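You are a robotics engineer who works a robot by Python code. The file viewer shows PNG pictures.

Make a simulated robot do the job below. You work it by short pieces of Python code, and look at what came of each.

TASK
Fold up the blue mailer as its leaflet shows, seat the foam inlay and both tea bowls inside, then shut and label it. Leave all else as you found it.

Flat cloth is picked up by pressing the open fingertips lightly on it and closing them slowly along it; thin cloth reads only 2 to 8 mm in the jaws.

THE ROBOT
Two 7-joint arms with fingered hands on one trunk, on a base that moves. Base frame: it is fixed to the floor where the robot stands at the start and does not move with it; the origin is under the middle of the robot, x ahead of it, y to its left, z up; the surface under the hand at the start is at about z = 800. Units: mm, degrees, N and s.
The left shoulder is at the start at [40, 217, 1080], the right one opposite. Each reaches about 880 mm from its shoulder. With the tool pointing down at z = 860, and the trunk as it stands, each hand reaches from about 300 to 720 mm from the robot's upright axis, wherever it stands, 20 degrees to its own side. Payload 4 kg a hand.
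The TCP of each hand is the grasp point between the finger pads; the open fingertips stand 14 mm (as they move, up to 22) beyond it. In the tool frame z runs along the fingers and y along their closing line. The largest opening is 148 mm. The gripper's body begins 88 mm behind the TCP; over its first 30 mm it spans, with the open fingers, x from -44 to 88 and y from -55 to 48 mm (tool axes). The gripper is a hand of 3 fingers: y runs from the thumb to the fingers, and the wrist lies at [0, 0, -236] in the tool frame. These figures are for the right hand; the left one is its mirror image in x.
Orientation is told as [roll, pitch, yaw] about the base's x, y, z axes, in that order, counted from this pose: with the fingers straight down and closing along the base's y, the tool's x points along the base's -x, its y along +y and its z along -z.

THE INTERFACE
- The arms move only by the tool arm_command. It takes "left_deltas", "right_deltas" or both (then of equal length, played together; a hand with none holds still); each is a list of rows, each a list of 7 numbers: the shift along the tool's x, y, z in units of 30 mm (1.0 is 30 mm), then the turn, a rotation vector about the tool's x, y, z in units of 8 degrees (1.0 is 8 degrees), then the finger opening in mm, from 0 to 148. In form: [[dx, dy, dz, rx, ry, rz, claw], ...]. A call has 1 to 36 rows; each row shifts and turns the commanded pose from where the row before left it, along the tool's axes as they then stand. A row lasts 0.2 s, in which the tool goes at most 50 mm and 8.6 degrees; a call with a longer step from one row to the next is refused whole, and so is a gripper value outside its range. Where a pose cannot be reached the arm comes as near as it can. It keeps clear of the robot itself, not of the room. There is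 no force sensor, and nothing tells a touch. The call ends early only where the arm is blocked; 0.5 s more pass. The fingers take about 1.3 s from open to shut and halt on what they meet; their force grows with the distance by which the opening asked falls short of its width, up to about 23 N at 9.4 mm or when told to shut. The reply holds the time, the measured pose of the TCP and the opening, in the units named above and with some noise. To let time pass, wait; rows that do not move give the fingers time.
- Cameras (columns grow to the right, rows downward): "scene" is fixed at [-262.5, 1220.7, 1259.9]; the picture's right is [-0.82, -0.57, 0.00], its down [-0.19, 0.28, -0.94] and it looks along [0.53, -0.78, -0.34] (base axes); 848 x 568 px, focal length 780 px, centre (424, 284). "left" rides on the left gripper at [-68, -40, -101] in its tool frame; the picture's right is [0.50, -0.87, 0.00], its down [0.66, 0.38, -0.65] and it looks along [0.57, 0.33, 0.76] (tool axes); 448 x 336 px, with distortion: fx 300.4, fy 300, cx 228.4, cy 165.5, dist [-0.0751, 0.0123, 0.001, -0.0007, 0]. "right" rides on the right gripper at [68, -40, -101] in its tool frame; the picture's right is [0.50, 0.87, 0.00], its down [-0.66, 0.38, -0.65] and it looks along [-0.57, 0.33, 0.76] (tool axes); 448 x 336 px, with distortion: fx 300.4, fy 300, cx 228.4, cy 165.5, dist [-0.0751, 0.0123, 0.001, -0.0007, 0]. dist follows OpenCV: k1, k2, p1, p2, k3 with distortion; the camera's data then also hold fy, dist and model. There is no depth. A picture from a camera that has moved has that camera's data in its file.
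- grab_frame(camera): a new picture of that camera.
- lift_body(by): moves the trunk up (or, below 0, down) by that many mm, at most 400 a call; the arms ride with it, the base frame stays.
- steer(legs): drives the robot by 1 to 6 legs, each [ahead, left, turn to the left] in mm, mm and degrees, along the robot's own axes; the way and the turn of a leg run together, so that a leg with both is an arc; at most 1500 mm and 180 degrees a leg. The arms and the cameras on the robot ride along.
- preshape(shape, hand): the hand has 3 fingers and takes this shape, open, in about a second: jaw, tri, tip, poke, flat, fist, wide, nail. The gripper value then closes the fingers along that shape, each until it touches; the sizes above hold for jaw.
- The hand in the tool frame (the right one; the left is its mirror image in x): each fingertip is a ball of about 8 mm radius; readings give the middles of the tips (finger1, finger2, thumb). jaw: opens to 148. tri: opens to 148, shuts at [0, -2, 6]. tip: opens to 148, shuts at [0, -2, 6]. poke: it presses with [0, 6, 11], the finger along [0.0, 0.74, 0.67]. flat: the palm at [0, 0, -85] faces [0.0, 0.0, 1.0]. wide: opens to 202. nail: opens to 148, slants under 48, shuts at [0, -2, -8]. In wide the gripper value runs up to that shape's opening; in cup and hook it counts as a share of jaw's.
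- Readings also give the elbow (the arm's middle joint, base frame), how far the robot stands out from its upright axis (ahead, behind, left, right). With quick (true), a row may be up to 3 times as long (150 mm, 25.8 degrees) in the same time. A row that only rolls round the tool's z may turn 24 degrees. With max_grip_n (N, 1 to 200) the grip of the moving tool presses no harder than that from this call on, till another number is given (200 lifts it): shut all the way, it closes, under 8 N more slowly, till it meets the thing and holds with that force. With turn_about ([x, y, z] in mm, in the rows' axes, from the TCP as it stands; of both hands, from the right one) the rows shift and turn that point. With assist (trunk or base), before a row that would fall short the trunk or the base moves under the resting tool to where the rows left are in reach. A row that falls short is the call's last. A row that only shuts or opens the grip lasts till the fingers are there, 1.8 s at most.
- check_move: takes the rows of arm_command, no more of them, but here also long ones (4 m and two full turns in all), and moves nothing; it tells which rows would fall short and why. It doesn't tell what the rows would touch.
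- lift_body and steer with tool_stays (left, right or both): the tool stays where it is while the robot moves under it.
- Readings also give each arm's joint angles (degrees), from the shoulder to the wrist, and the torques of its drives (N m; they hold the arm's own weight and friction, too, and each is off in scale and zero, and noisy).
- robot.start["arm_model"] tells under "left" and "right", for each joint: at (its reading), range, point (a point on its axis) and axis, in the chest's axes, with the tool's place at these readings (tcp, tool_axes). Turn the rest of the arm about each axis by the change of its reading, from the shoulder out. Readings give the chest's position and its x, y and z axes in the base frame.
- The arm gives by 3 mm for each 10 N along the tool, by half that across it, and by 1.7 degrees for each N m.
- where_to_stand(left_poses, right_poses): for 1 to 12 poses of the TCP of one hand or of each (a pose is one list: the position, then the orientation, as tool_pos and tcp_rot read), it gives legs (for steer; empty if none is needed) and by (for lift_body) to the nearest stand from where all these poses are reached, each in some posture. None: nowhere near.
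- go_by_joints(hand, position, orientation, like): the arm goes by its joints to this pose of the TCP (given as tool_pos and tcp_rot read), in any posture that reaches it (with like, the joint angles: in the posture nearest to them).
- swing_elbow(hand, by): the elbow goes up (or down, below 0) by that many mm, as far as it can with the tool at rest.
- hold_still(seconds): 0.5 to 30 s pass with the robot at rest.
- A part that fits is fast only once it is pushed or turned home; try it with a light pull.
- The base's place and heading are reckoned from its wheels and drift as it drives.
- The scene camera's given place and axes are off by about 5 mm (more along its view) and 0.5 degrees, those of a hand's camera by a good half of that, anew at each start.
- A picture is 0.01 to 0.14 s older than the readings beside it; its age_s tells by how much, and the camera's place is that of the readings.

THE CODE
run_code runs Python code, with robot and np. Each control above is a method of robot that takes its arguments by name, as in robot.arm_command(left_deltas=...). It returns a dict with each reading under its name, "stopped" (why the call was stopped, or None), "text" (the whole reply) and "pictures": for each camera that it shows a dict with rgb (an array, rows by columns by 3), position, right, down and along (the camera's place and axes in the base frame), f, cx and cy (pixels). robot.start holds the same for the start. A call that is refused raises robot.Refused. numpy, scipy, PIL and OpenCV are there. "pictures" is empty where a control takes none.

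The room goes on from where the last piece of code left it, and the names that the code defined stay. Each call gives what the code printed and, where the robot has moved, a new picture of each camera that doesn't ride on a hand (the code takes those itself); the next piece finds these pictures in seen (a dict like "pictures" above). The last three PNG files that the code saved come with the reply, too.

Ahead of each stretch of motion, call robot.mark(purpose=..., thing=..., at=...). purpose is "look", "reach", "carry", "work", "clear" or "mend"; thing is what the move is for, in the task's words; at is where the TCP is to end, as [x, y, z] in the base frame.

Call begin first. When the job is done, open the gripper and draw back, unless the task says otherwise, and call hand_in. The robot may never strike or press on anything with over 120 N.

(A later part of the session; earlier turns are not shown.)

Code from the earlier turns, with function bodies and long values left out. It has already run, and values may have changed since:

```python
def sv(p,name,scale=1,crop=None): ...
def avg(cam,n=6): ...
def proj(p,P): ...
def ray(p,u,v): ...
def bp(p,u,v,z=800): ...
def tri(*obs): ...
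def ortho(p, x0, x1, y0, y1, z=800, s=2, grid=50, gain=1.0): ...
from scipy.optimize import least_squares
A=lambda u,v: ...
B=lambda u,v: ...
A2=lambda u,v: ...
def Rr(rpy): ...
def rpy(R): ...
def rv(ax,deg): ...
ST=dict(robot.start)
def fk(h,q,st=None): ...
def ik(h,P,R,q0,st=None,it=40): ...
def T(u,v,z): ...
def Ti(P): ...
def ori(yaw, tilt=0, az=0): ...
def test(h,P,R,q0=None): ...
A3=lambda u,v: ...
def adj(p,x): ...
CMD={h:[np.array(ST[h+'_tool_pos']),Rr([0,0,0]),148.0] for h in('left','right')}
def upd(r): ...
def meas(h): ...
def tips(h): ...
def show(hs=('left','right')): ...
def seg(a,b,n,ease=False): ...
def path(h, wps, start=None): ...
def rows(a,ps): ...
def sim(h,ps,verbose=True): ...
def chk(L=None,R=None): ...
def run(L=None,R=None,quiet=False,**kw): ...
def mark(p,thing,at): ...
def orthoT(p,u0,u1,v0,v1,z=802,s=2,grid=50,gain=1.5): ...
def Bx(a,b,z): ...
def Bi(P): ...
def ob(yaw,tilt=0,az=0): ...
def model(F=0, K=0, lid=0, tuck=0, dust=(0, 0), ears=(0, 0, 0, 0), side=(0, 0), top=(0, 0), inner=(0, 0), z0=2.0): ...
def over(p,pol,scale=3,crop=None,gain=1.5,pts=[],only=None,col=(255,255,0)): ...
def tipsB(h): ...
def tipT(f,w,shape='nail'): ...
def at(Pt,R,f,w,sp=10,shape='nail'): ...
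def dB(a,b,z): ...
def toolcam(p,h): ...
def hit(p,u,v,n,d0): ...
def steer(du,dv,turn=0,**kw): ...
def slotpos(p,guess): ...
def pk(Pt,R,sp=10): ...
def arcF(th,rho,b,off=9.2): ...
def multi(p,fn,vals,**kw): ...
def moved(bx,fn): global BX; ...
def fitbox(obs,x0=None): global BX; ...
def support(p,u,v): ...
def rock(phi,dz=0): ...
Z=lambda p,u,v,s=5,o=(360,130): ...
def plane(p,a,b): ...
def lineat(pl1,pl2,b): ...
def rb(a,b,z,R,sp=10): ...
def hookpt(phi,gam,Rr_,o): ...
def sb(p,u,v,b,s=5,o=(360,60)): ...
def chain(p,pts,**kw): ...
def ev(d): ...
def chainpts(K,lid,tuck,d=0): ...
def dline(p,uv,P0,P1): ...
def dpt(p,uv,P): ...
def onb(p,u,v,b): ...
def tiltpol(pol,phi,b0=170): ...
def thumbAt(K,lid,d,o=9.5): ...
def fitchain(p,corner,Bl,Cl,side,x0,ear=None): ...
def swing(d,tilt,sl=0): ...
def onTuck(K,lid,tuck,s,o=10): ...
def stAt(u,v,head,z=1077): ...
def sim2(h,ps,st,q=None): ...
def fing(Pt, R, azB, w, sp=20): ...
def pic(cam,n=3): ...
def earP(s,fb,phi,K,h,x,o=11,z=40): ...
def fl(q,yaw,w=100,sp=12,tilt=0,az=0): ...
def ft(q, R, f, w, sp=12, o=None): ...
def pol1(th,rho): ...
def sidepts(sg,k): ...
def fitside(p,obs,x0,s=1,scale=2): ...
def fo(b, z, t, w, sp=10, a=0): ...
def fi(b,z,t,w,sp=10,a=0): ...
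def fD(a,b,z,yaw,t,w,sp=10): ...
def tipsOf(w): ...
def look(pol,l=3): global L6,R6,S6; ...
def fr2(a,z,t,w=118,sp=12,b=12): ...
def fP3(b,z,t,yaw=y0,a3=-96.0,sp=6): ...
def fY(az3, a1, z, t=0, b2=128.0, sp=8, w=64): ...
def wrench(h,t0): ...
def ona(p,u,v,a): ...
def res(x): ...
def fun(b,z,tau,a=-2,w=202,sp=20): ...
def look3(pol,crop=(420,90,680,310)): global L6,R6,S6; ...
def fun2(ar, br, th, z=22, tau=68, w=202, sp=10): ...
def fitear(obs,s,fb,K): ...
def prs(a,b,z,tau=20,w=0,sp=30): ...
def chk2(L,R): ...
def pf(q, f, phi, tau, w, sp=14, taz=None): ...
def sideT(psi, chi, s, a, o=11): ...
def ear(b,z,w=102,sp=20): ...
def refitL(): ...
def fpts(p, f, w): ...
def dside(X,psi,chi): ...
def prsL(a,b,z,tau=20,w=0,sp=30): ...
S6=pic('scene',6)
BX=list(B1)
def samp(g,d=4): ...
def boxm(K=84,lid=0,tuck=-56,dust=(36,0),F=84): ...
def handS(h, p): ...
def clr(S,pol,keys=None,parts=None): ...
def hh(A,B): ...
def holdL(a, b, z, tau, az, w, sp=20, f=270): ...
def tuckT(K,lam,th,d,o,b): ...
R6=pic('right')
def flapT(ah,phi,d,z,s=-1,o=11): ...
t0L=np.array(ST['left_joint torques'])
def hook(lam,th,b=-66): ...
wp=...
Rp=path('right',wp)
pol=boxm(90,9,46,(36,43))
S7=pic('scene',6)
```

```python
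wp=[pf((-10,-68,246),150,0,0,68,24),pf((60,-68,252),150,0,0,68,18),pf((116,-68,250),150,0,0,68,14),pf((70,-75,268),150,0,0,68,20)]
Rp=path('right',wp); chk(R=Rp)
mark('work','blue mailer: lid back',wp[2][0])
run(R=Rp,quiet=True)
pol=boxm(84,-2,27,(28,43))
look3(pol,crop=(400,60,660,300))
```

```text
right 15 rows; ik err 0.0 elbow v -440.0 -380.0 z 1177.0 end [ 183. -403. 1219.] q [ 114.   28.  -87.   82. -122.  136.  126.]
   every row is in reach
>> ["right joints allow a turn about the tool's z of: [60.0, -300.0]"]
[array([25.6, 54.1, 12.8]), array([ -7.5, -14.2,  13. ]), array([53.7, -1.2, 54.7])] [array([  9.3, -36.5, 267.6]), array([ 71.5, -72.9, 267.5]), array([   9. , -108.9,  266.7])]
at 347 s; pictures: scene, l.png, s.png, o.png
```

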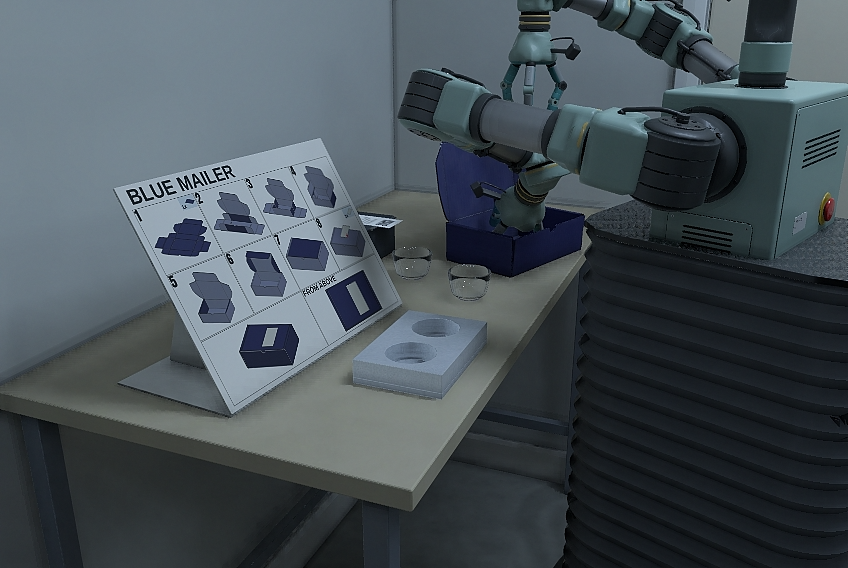

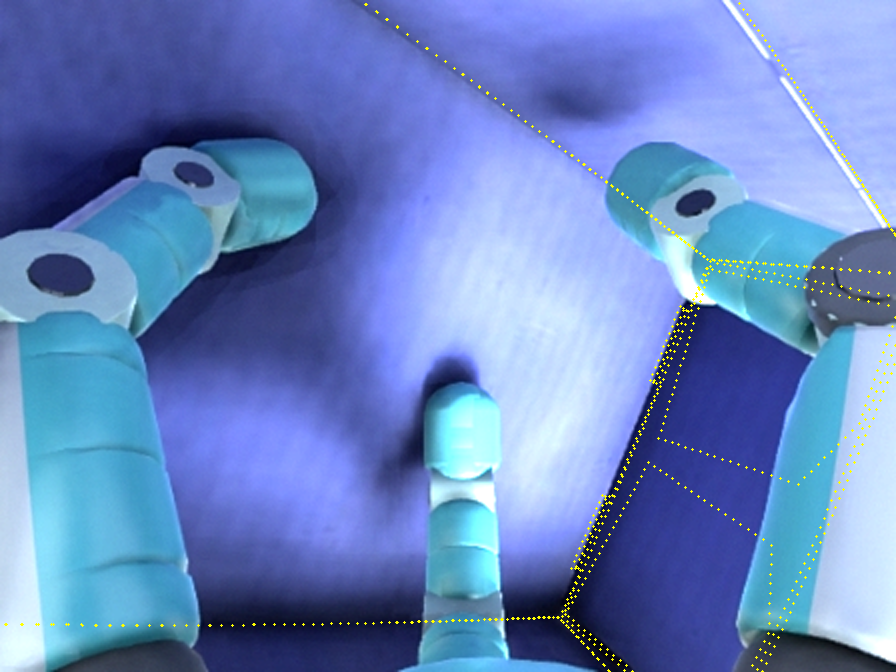

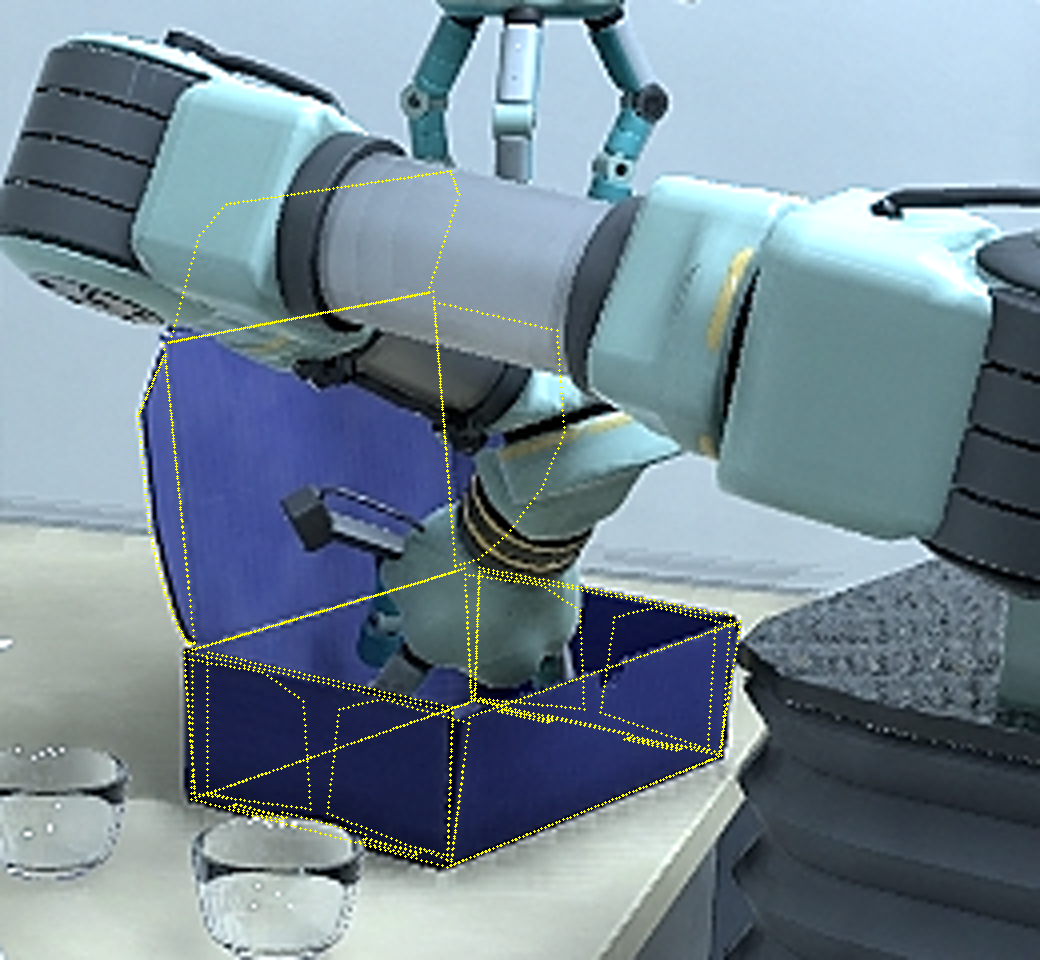

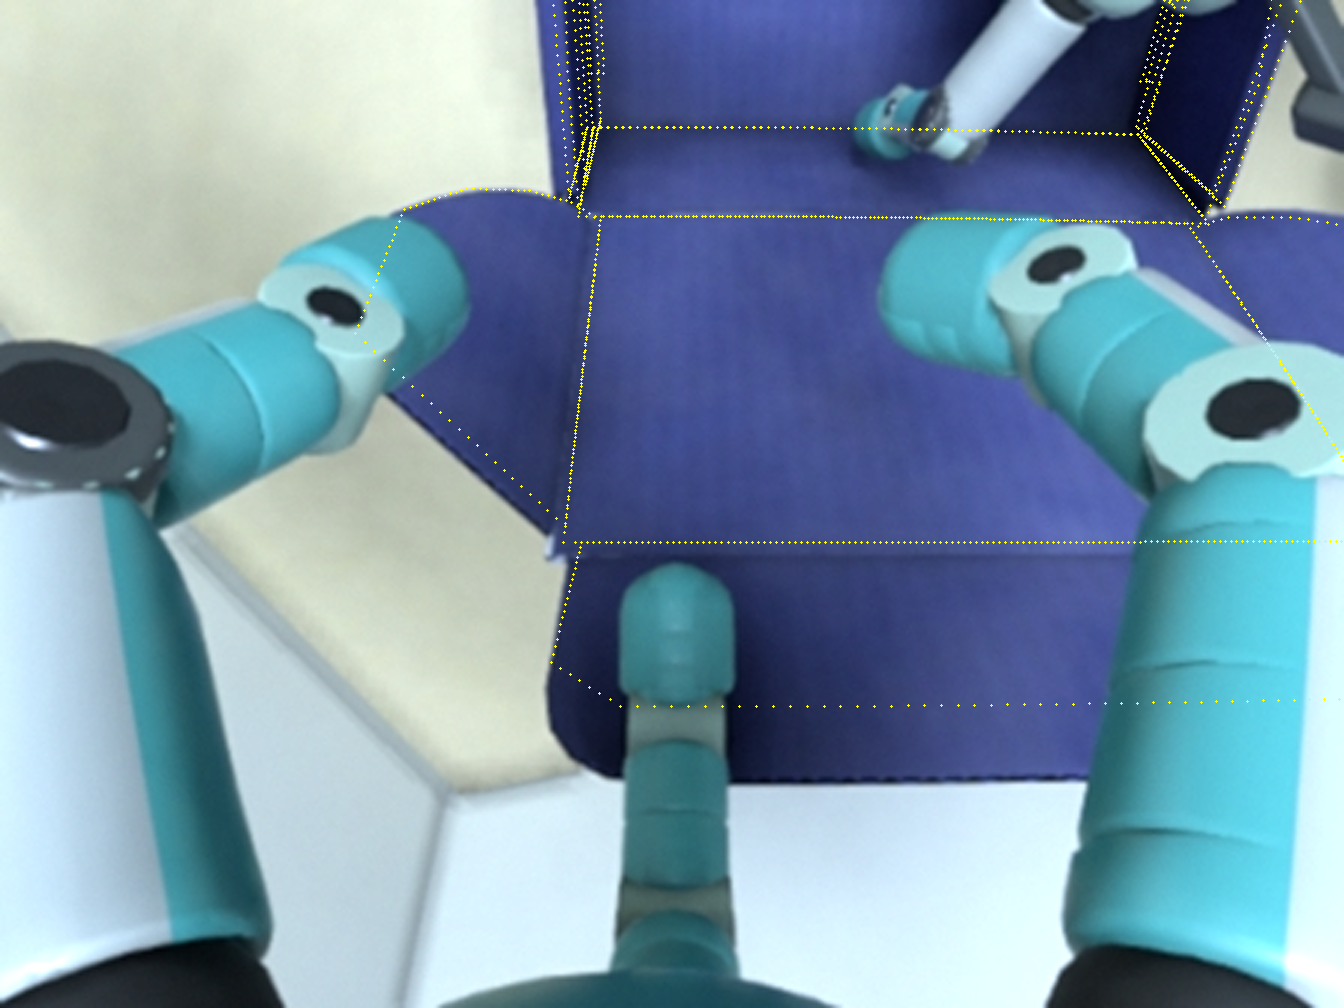

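```python
S7=pic('scene',10)
sv(over(S7,{},scale=8,gain=1.8,crop=(340,300,500,410)),'s.png')
sv(over(S7,{},scale=11,gain=2.0,crop=(385,235,500,310)),'o.png')
```

```text
at 347 s; pictures: s.png, o.png
```

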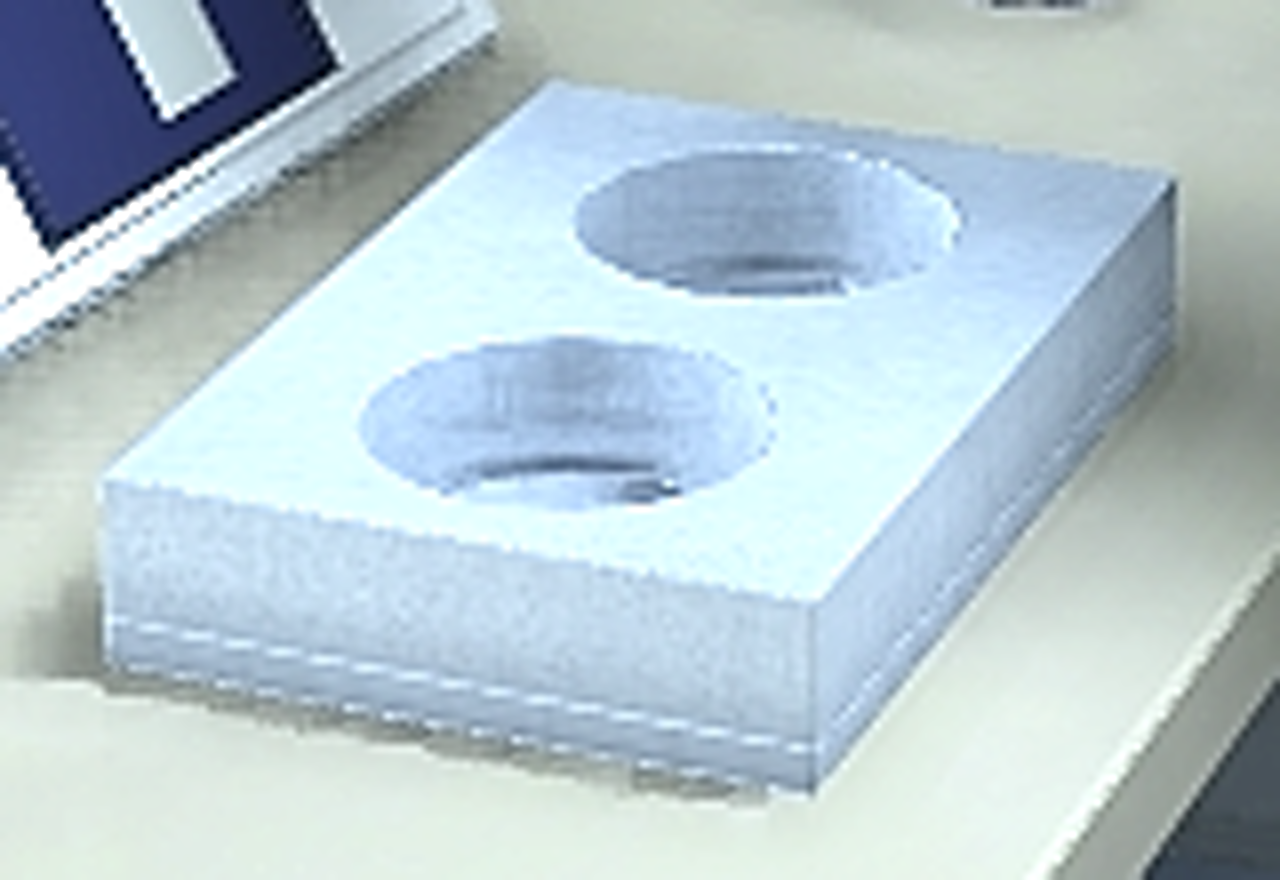

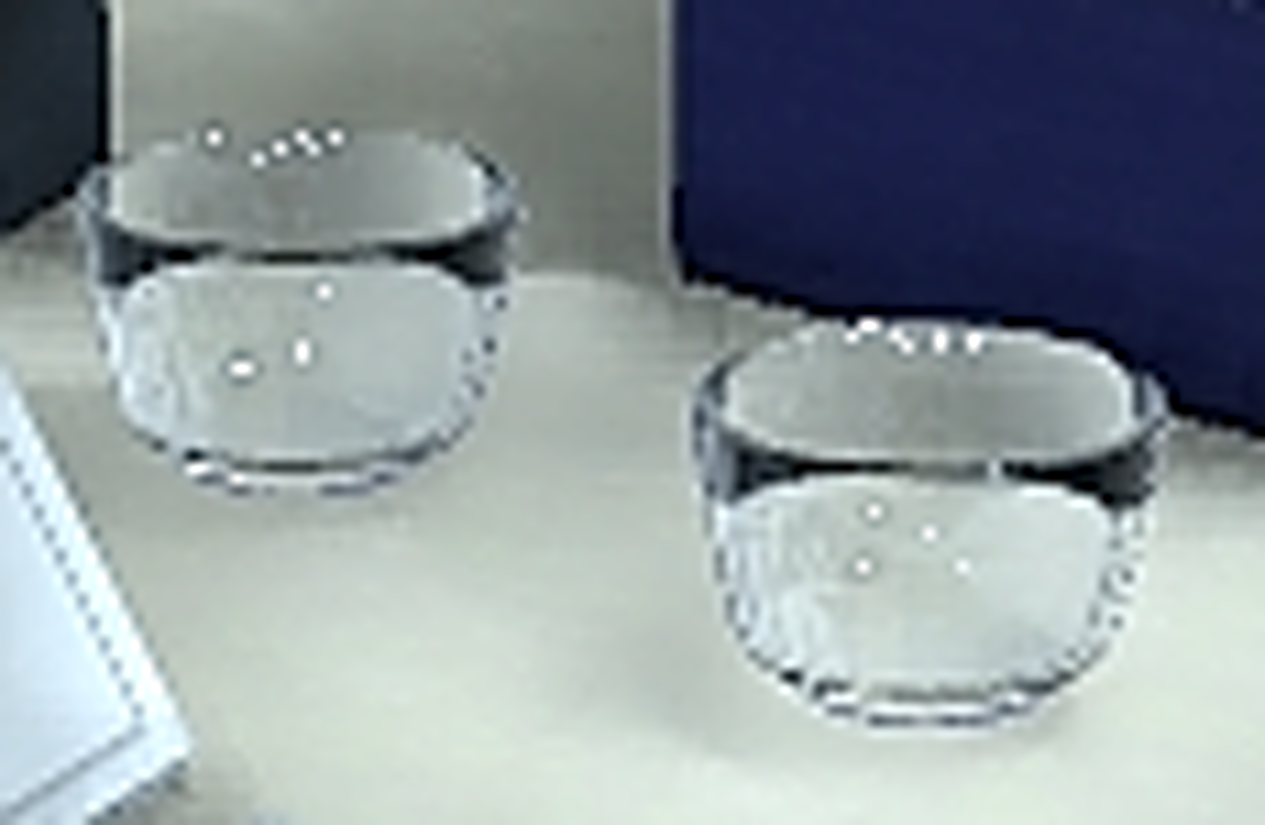

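```python
import inspect
S7=pic('scene',5); L7=pic('left'); R7=pic('right')
sv(np.clip(S7['rgb']*1.4,0,255),'s.png',2)
sv(np.clip(L7['rgb']*1.6,0,255),'l.png',2)
sv(np.clip(R7['rgb']*1.6,0,255),'o.png',2)
```

```text
at 347 s; pictures: s.png, l.png, o.png
```

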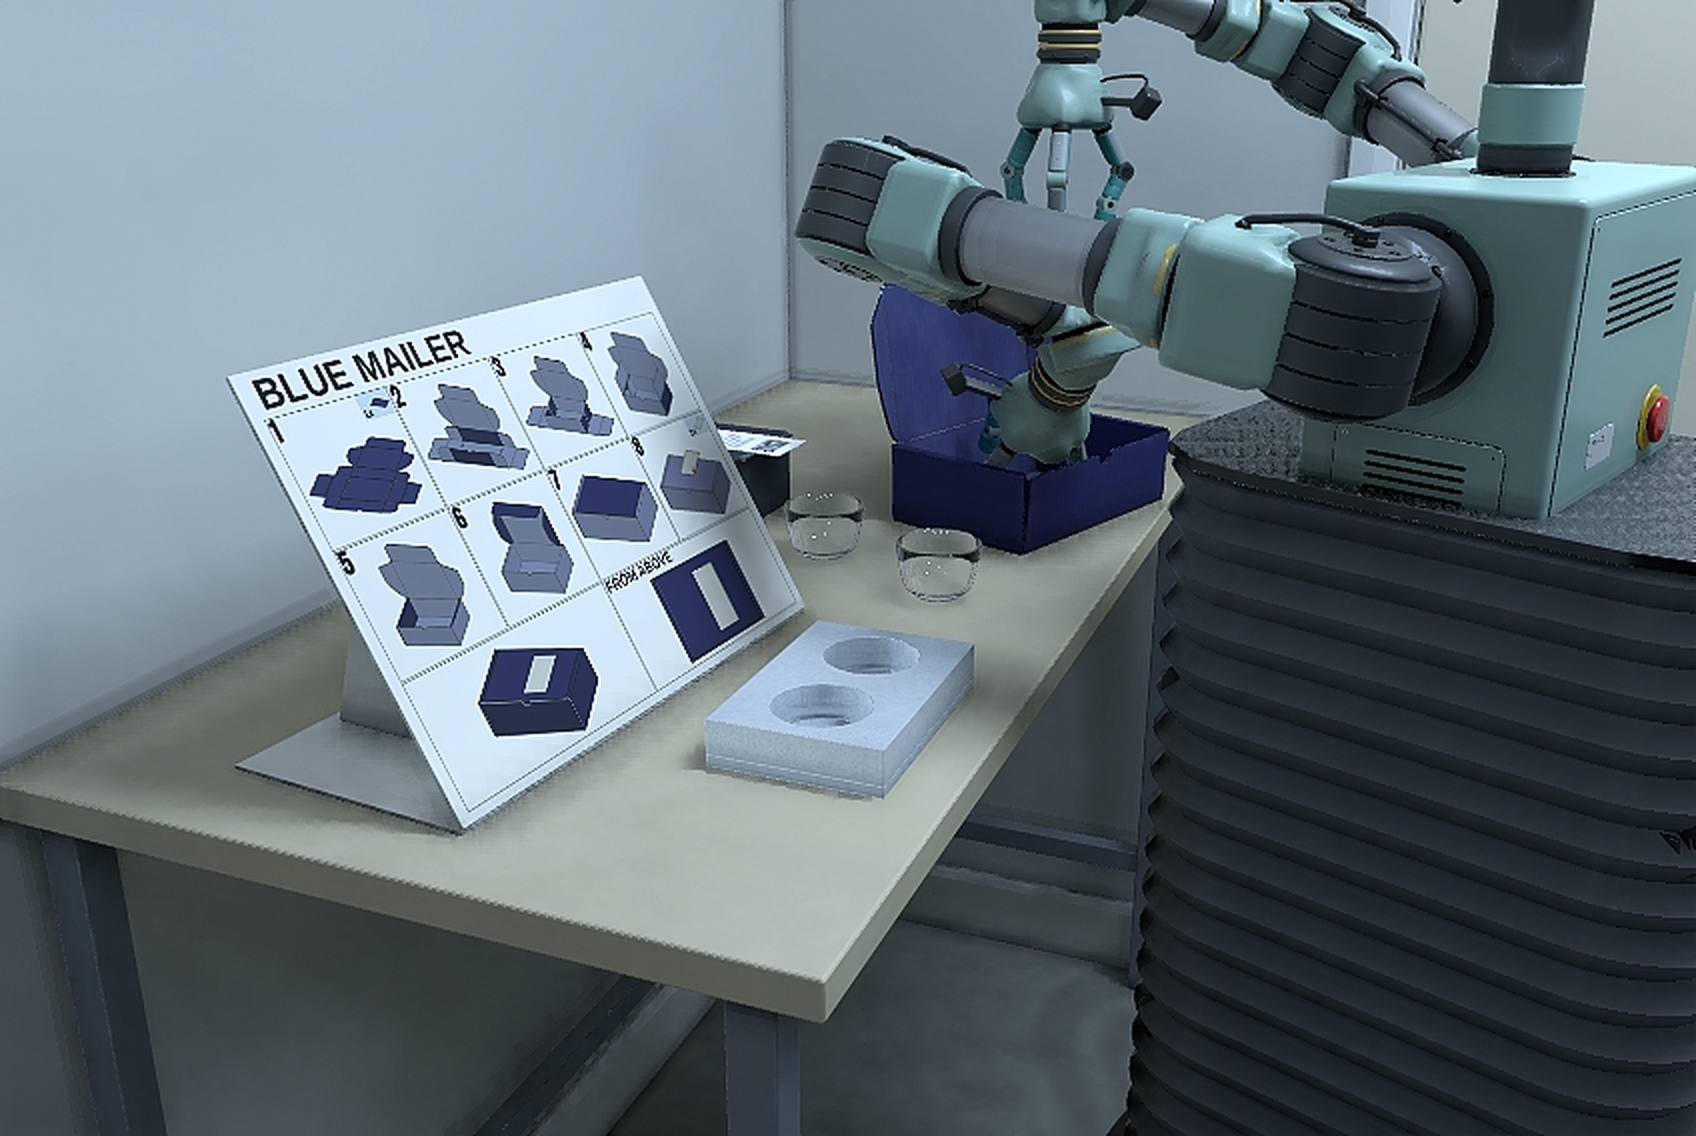

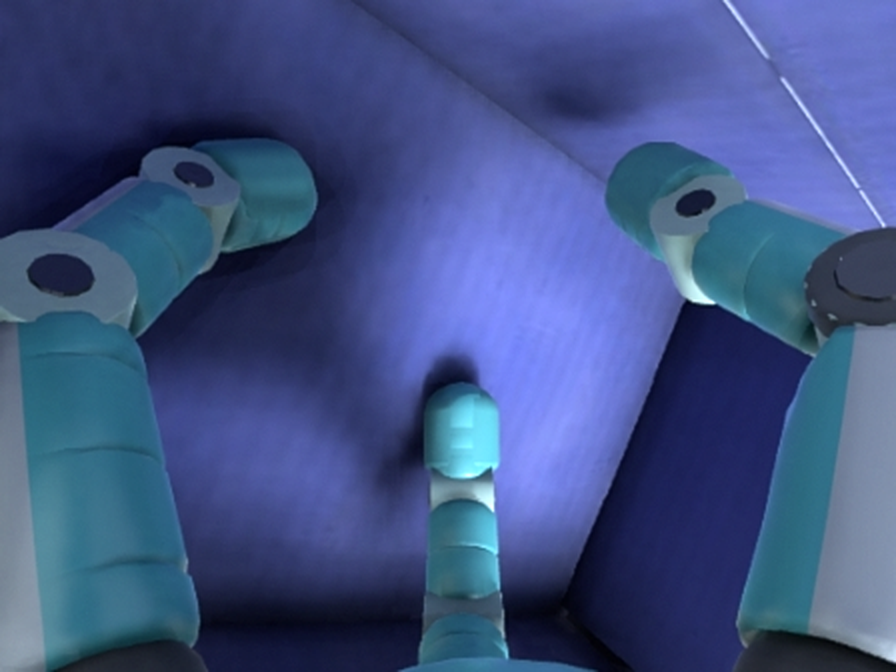

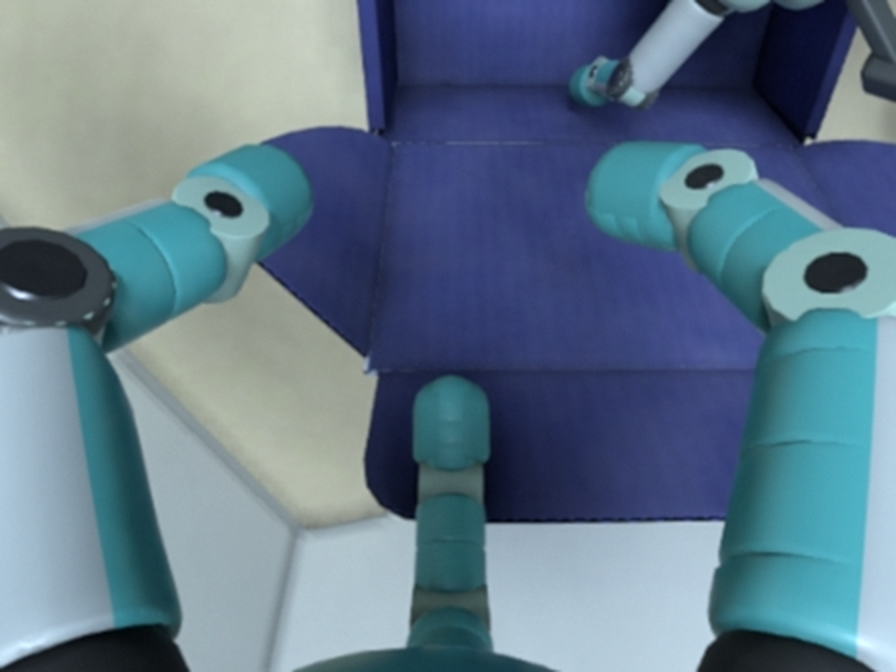

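```python
def onz(p,u,v,z):
    r=ray(p,u,v); return p['position']+r*(z-p['position'][2])/r[2]
def cp(x,y,o,s): return o[0]+(x+.5)/s-.5,o[1]+(y+.5)/s-.5
top=[(553,80),(1175,178),(818,603),(103,481)]; bot={1:(1175,345),2:(815,795),3:(107,662)}
def foamC(x):
    u,v,th,W,Lg,H=x; c,s=ev(th)
    return [T(u+c*a-s*b,v+s*a+c*b,800+H) for a,b in[(W/2,-Lg/2),(-W/2,-Lg/2),(-W/2,Lg/2),(W/2,Lg/2)]]
def res(x):
    C=foamC(x); r=[]
    for c,t in zip(C,top): r+=list(proj(S7,c)-cp(*t,(340,300),8))
    for i,t in bot.items(): r+=list(proj(S7,np.r_[C[i][:2],800])-cp(*t,(340,300),8))
    return r
o=least_squares(res,[395,340,0,124,189,34]); FX=o.x; print(FX.round(1),np.round(o.fun,1))
H=800+FX[5]
for (x0,x1,y0,y1) in [(575,962,145,298),(360,778,337,510)]:
    def r2(x):
        U=proj(S7,np.array([T(x[0]+x[2]*ev(t)[0],x[1]+x[2]*ev(t)[1],H) for t in range(0,360,3)]))
        a=cp(x0,y0,(340,300),8);b=cp(x1,y1,(340,300),8)
        return [U[:,0].min()-a[0],U[:,0].max()-b[0],U[:,1].min()-a[1],U[:,1].max()-b[1]]
    o=least_squares(r2,[395,340,35]); print('pocket',o.x.round(1),o.fun.round(1))
for nm,(xl,xr,yt,yn,yb) in {'b1':(80,520,130,262,497),'b2':(695,1168,318,478,732)}.items():
    def r3(x):
        U=proj(S7,np.array([T(x[0]+x[2]*ev(t)[0],x[1]+x[2]*ev(t)[1],800+x[3]) for t in range(0,360,3)]))
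        B=proj(S7,np.array([T(x[0]+26*ev(t)[0],x[1]+26*ev(t)[1],800) for t in range(0,360,3)]))
        a=cp(xl,yt,(385,235),11);b=cp(xr,yn,(385,235),11);c=cp(0,yb,(385,235),11)
        return [U[:,0].min()-a[0],U[:,0].max()-b[0],U[:,1].min()-a[1],U[:,1].max()-b[1],B[:,1].max()-c[1]]
    o=least_squares(r3,[480,40,37,50]); print(nm,o.x.round(1),o.fun.round(1))
sv(np.clip(S7['rgb']*1.3,0,255),'s.png',11,(385,235,505,310))
sv(np.clip(S7['rgb']*1.2,0,255),'o.png',8,(340,300,500,410))
show()
```

```text
[396.3 336.8   0.  123.5 187.4  33.3] [-0.2  0.7  0.5 -0.4 -0.3 -0.2 -0.2 -0.2 -0.  -0.2  0.  -0.2  0.2  0.3]
pocket [396.6 289.3  34.6] [-0.1  0.1  0.2 -0.2]
pocket [396.3 381.9  34.5] [ 0. -0. -0.  0.]
b1 [554.3  -1.   36.4  43.9] [-0.   0.   0.1 -0.1 -0. ]
b2 [422.1  65.   36.4  45.1] [-0.1  0.1  0.4 -0.4  0. ]
left uvz [ 434.7 -180.5  831.7] err [ 0.5 -2.7 14.3] rot err [-0.6 -0.4 -0.7] w 69.9 elbow [ 450.  155. 1127.]
   q [99.3, 10.1, -114.7, 116.8, -158.7, 76.0, 77.7] tq [3.96, -0.14, -2.81, 1.71, 3.5, 0.8, 0.16]
   tips [[453.0, -145.5, 812.8], [397.9, -197.8, 813.0], [459.8, -207.1, 854.7]]
right uvz [ 412.1 -265.9 1073.4] err [ 2.4  1.2 -0.6] rot err [-0.1 -0.1  0. ] w 67.2 elbow [ 185. -405. 1219.]
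   q [114.2, 28.0, -86.8, 82.3, -121.3, 136.0, 127.4] tq [18.64, -2.82, 7.03, -0.8, 0.18, 0.27, -0.32]
   tips [[405.8, -224.5, 1067.6], [451.2, -280.6, 1067.5], [380.0, -292.2, 1066.7]]
at 347 s; pictures: s.png, o.png
```

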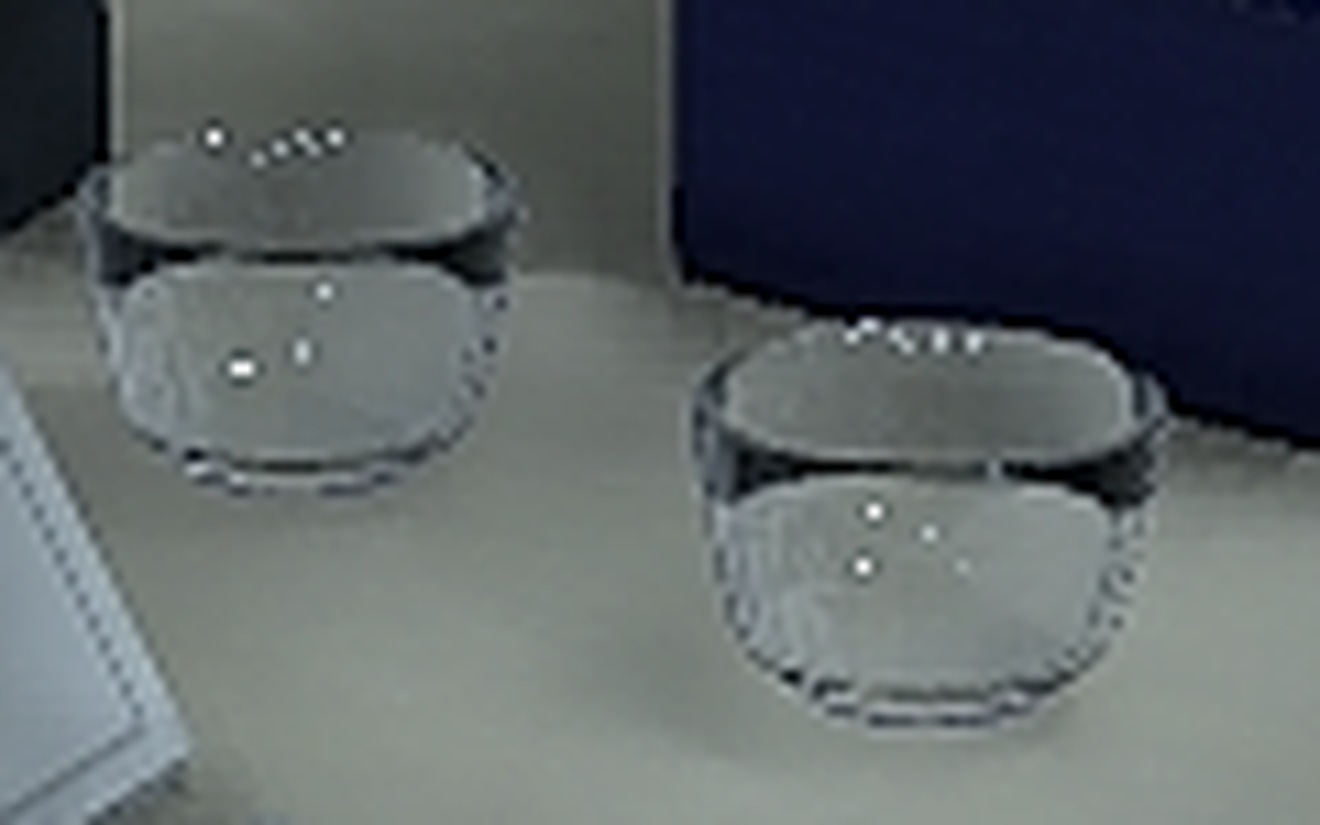

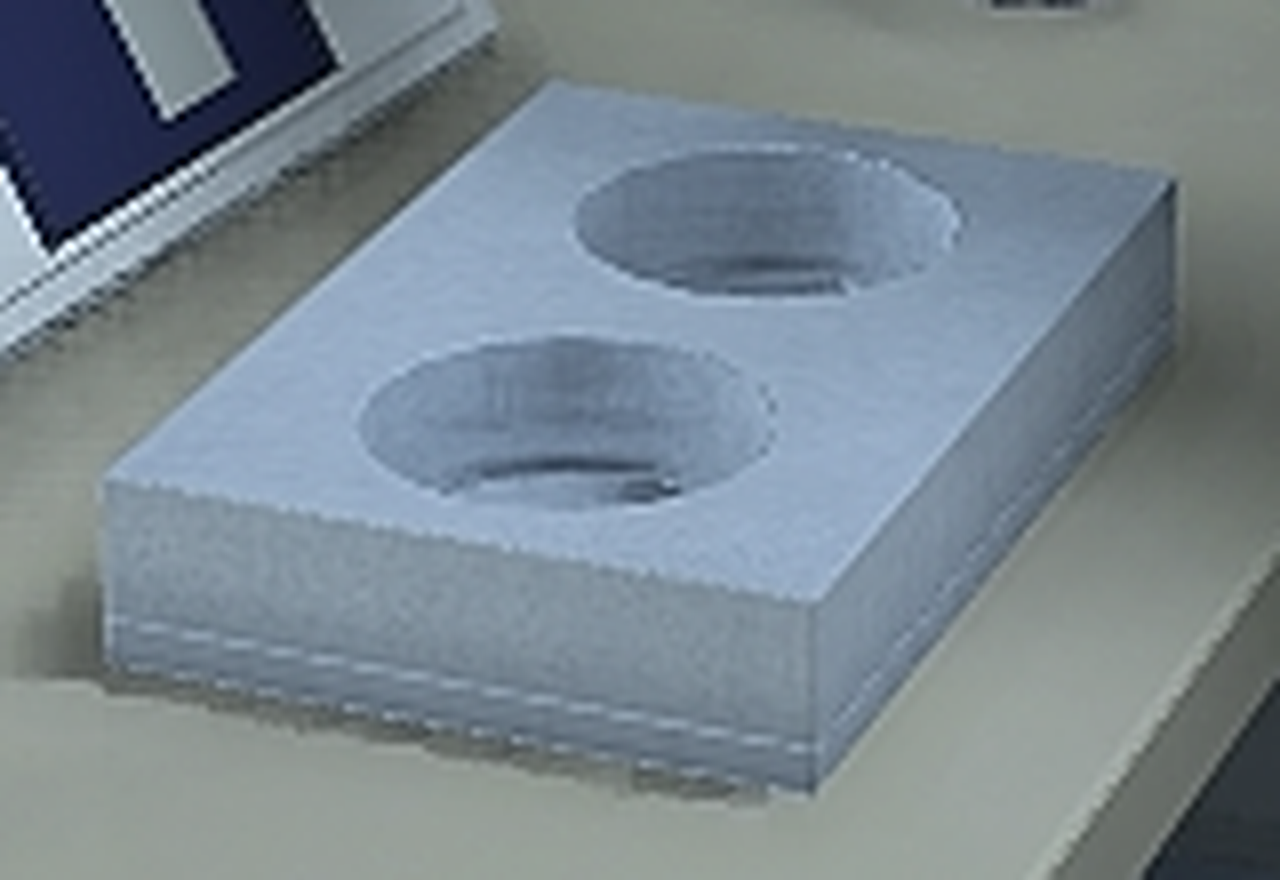

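```python
FO=np.array([396.4,336.0]); 
def foamPose(cu,cv,th,z,yaw,w,sp=30,tau=10,pk=46.3):
    # foam centre (table), turned by th, its bottom at z; hand grips the wall in front of the left pocket
    c,s=ev(th); a=-61.75+7.0; 
    return (T(cu+c*a-s*pk,cv+s*a+c*pk,z+33.3-8.6+6),ori(yaw+th,tau,180+th),float(w),sp)
cB=Ti(Bx(7,0,0))
for yaw in (90,210,330):
    print('yaw',yaw)
    up=(CMD['left'][0]+[0,0,100],CMD['left'][1],70,30)
    Lp=path('left',[up,foamPose(*FO,0,890,yaw,70,45),foamPose(*FO,0,800,yaw,70),foamPose(*FO,0,900,yaw,45),foamPose(cB[0]-10,cB[1],BX[2],900,yaw,45),foamPose(*cB[:2],BX[2],803,yaw,45)])
    sim2('left',Lp,ST)
    S=handS('left',foamPose(*cB[:2],BX[2],802.5,yaw,50)); print(clr(S,boxm(84,-2,25,(28,43)),keys=('front','back','lid','tuck','dust','in')))
Rp=path('right',[(Bx(5,-85,275),ob(-25),80,25),(Bx(-30,-215,185),ob(40,10,90),120,30)])
chk(R=Rp)
pol=boxm(84,-2,25,(28,43))
print([min(clr(handS('right',p),pol,keys=('lid','tuck','dust')).values()) for p in Rp])
```

```text
yaw 90
  left err 3.1 elbow v 123.0 590.0 u 199.0 444.0 z 1033.0 qmin [ 100.    5. -135.   88. -156.   76.   -2.] qmax [ 142.  101. -107.  143.  -85.  152.   76.]
{'front': (3, '150'), 'back': (57, '270'), 'lid': (58, 'cam'), 'tuck': (32, 'body'), 'dust0': (41, 'cam'), 'in0': (4, '150'), 'dust1': (134, 'body'), 'in1': (96, '30')}
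yaw 210
  left err 10.7 elbow v 132.0 594.0 u 200.0 458.0 z 1049.0 qmin [  84.    7. -114.   89. -156.   76.   71.] qmax [ 111.   98.  -72.  143. -107.  143.  170.]
{'front': (3, '150'), 'back': (57, '30'), 'lid': (60, '30'), 'tuck': (32, 'body'), 'dust0': (75, 'body'), 'in0': (4, '270'), 'dust1': (134, 'body'), 'in1': (96, '150')}
yaw 330
  left err 0.3 elbow v 115.0 586.0 u 200.0 444.0 z 1001.0 qmin [ 100.    3. -146.   88. -156.   60. -126.] qmax [ 161.  105. -109.  139.  -77.  158.   76.]
{'front': (3, '270'), 'back': (57, '150'), 'lid': (57, 'cam'), 'tuck': (32, 'body'), 'dust0': (75, 'body'), 'in0': (4, '30'), 'dust1': (89, 'cam'), 'in1': (80, 'cam')}
right 11 rows; ik err 0.2 elbow v -511.0 -412.0 z 1147.0 end [  39. -511. 1147.] q [ 107.   58.  -89.  103. -110.  118.   59.]
   every row is in reach
[(6, '150'), (16, '150'), (18, '150'), (22, '150'), (30, '150'), (39, '150'), (38, '150'), (36, '150'), (37, '150'), (43, '150'), (51, '150')]
at 347 s; pictures: scene
```

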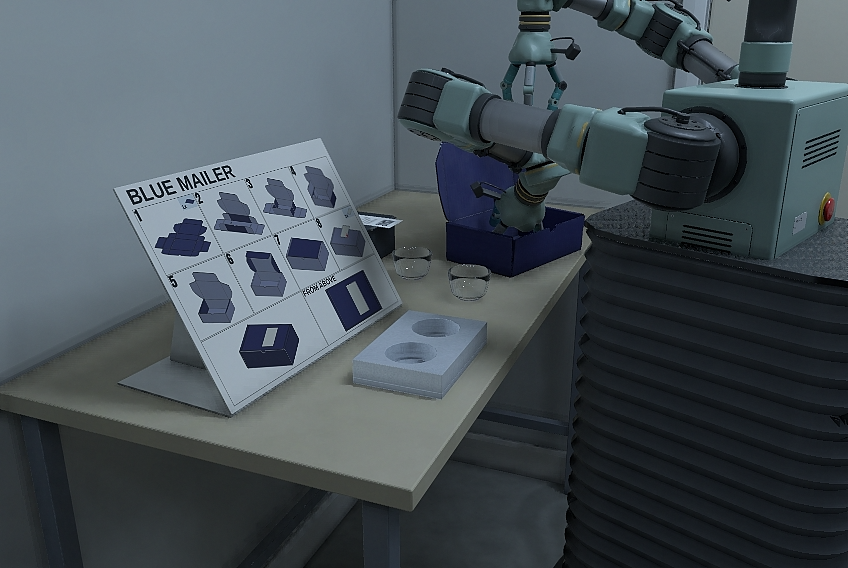

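```python
print([j['range'] for j in robot.start['arm_model']['left']['joints']] if 'joints' in robot.start['arm_model']['left'] else robot.start['arm_model']['left'].keys())
yaw=90
up=(CMD['left'][0]+[0,0,100],CMD['left'][1],70,30)
Lp=path('left',[up,foamPose(*FO,0,880,yaw,70,45),foamPose(*FO,0,800,yaw,70),foamPose(*FO,0,900,yaw,45),foamPose(cB[0]-10,cB[1],BX[2],900,yaw,45),foamPose(*cB[:2],BX[2],803,yaw,45)])
q=np.array(ST['left_joint angles'])
for p in Lp[::2]:
    q,e,el=ik('left',p[0],p[1],q); print(Ti(p[0]).round(),round(e,1),Ti(el).round(),q.round())
chk(L=Lp)
```

```text
dict_keys(['at', 'range', 'point', 'axis', 'slides', 'tcp', 'tool_axes'])
[ 434. -178.  842.] 0.0 [ 444.  158. 1137.] [ 100.   11. -114.  116. -156.   76.   76.]
[ 434. -178.  892.] 0.0 [ 438.  166. 1175.] [ 106.   12. -110.  117. -148.   76.   73.]
[ 427. -135.  917.] 0.0 [ 437.  203. 1198.] [ 110.   17. -108.  123. -141.   78.   73.]
[413. -49. 916.] 0.1 [ 436.  272. 1204.] [ 113.   28. -108.  133. -133.   81.   73.]
[399.  38. 915.] 0.2 [ 421.  350. 1203.] [ 115.   40. -108.  140. -124.   83.   71.]
[384. 124. 914.] 3.5 [ 386.  433. 1192.] [ 120.   54. -111.  143. -114.   86.   62.]
[370. 210. 913.] 2.4 [ 330.  509. 1165.] [ 126.   69. -117.  143. -108.   95.   49.]
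[356. 296. 912.] 0.0 [ 266.  564. 1116.] [ 135.   84. -122.  140. -112.  115.   30.]
[342. 382. 911.] 0.3 [ 214.  588. 1058.] [ 137.   97. -119.  132. -132.  147.    1.]
[342. 382. 857.] 0.0 [ 203.  590. 1041.] [ 136.  100. -129.  133. -131.  134.    8.]
[342. 382. 856.] 0.0 [ 202.  590. 1041.] [ 136.  100. -129.  133. -131.  133.    8.]
[342. 382. 906.] 0.0 [ 212.  589. 1057.] [ 136.   98. -119.  132. -132.  145.    2.]
[343. 354. 931.] 0.1 [ 239.  579. 1087.] [ 141.   91. -122.  133. -122.  140.   11.]
[347. 297. 931.] 0.0 [ 281.  552. 1139.] [ 138.   80. -125.  135. -106.  119.   30.]
[350. 241. 931.] 0.3 [ 326.  508. 1179.] [ 132.   68. -122.  136.  -98.  106.   43.]
[353. 184. 931.] 0.3 [ 366.  454. 1204.] [ 126.   57. -118.  134.  -93.   98.   51.]
[357. 128. 931.] 0.2 [ 397.  394. 1218.] [ 122.   47. -114.  129.  -90.   93.   56.]
[360.  71. 931.] 0.1 [ 417.  334. 1225.] [ 119.   37. -112.  123.  -88.   91.   58.]
[363.  15. 931.] 0.1 [ 427.  275. 1227.] [ 117.   28. -110.  116.  -87.   90.   57.]
[367. -42. 931.] 0.1 [ 428.  217. 1225.] [ 115.   19. -108.  106.  -86.   91.   54.]
[370. -99. 931.] 0.1 [ 421.  161. 1221.] [ 114.   10. -108.   95.  -85.   93.   49.]
[ 374. -127.  906.] 0.0 [ 419.  130. 1203.] [ 110.    5. -109.   89.  -86.   92.   47.]
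[ 379. -127.  858.] 0.0 [ 427.  126. 1172.] [ 106.    5. -111.   89.  -88.   87.   49.]
left 46 rows; ik err 4.0 elbow v 124.0 591.0 z 1035.0 end [ 431.  124. 1152.] q [ 102.    5. -111.   88.  -91.   87.   50.]
   left hand would fall short: row 6 (row 6: joint 4 at its end (1 is at the shoulder); short by 23.0 mm and 2.0 degrees; another posture of the arm reaches the last pose; with assist the robot looks for a place from which the rows are in reach)
at 347 s; pictures: scene
```

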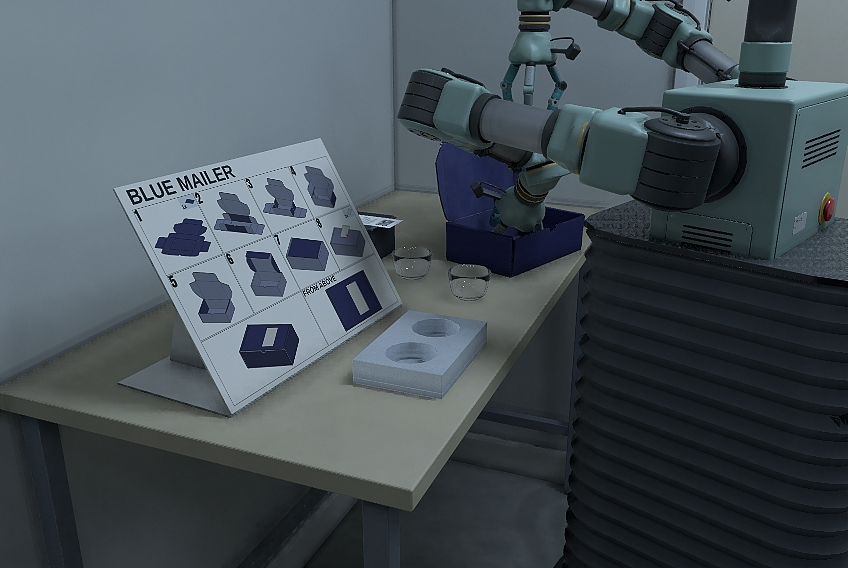

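```python
up=(CMD['left'][0]+[0,0,95],ori(48,33,314),70,28)
mid=(T(405,40,925),ori(70,4,250),70,45)
Lp=path('left',[up,mid,foamPose(*FO,0,862,90,70,45)])
Lt=Lp+path('left',[foamPose(*FO,0,800,90,70),foamPose(*FO,0,900,90,45),foamPose(cB[0]-10,cB[1],BX[2],900,90,45),foamPose(*cB[:2],BX[2],803,90,45)],start=Lp[-1])
chk(L=Lt)
print([min(clr(handS('left',p),pol,keys=('front','back','lid','tuck','dust','in')).values()) for p in Lp[:9]])
print([hh(handS('left',Lp[i]),handS('right',Rp[min(i,len(Rp)-1)]))[0] for i in range(10)])
t=robot.check_move(left_deltas=rows(CMD['left'],Lp))['text'].split('\n')[0]; print(t)
if t.startswith('every'):
    mark('reach','foam inlay',Lp[-1][0]); run(L=Lp,R=Rp)
    S6=pic('scene');L6=pic('left');R6=pic('right')
    def foamPts(cu,cv,th,z=800):
        c,s=ev(th); f=lambda a,b:T(cu+c*a-s*b,cv+s*a+c*b,z+33.3)
        return {'f':Bi(np.array([f(a,b) for a,b in[(61.75,-93.7),(-61.75,-93.7),(-61.75,93.7),(61.75,93.7)]])),**{f'p{k}':Bi(np.array([f(34.5*ev(t)[0],k*46.3+34.5*ev(t)[1]) for t in range(0,360,15)])) for k in(1,-1)}}
    sv(over(L6,foamPts(*FO,0),scale=3,gain=1.0,col=(255,0,0)),'l.png'); sv(over(R6,pol,scale=3,gain=2),'o.png'); sv(over(S6,pol,scale=4,gain=2,crop=(420,90,680,310)),'s.png')
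```

```text
left 47 rows; ik err 0.2 elbow v 125.0 591.0 z 1038.0 end [ 432.  125. 1148.] q [ 102.    5. -110.   88.  -92.   88.   50.]
   every row is in reach
[(16, '150'), (16, '150'), (21, '270'), (24, '270'), (19, '150'), (16, '150'), (33, '30'), (27, '30'), (41, '30')]
[95, 78, 74, 73, 116, 162, 202, 241, 273, 307]
every row is in reach
>> ["left joints allow a turn about the tool's z of: [180.0, -180.0]", "right joints allow a turn about the tool's z of: [140.0, -230.0]"]
left uvz [341.9 380.4 890.8] err [ 0.3 -1.9 -1.9] rot err [ 0.   0.4 -0.2] w 69.7 elbow [ 214.  590. 1052.]
   q [132.1, 98.4, -117.8, 133.3, -130.0, 140.8, 5.0] tq [5.3, -8.88, 6.99, 0.51, 0.34, 0.01, -0.01]
   tips [[319.2, 417.9, 889.4], [318.5, 343.7, 888.5], [382.8, 380.0, 876.8]]
right uvz [ 307.8 -377.6  985.9] err [1.7 0.1 0.9] rot err [-0.1 -0.3  0. ] w 118.9 elbow [  37. -511. 1146.]
   q [107.1, 58.7, -88.0, 104.8, -110.4, 118.1, 59.6] tq [14.42, -3.85, 7.09, 0.08, 0.18, 0.3, -0.29]
   tips [[242.9, -363.8, 977.3], [351.9, -325.9, 991.2], [331.8, -440.0, 971.4]]
at 352 s; pictures: scene, l.png, o.png, s.png
```

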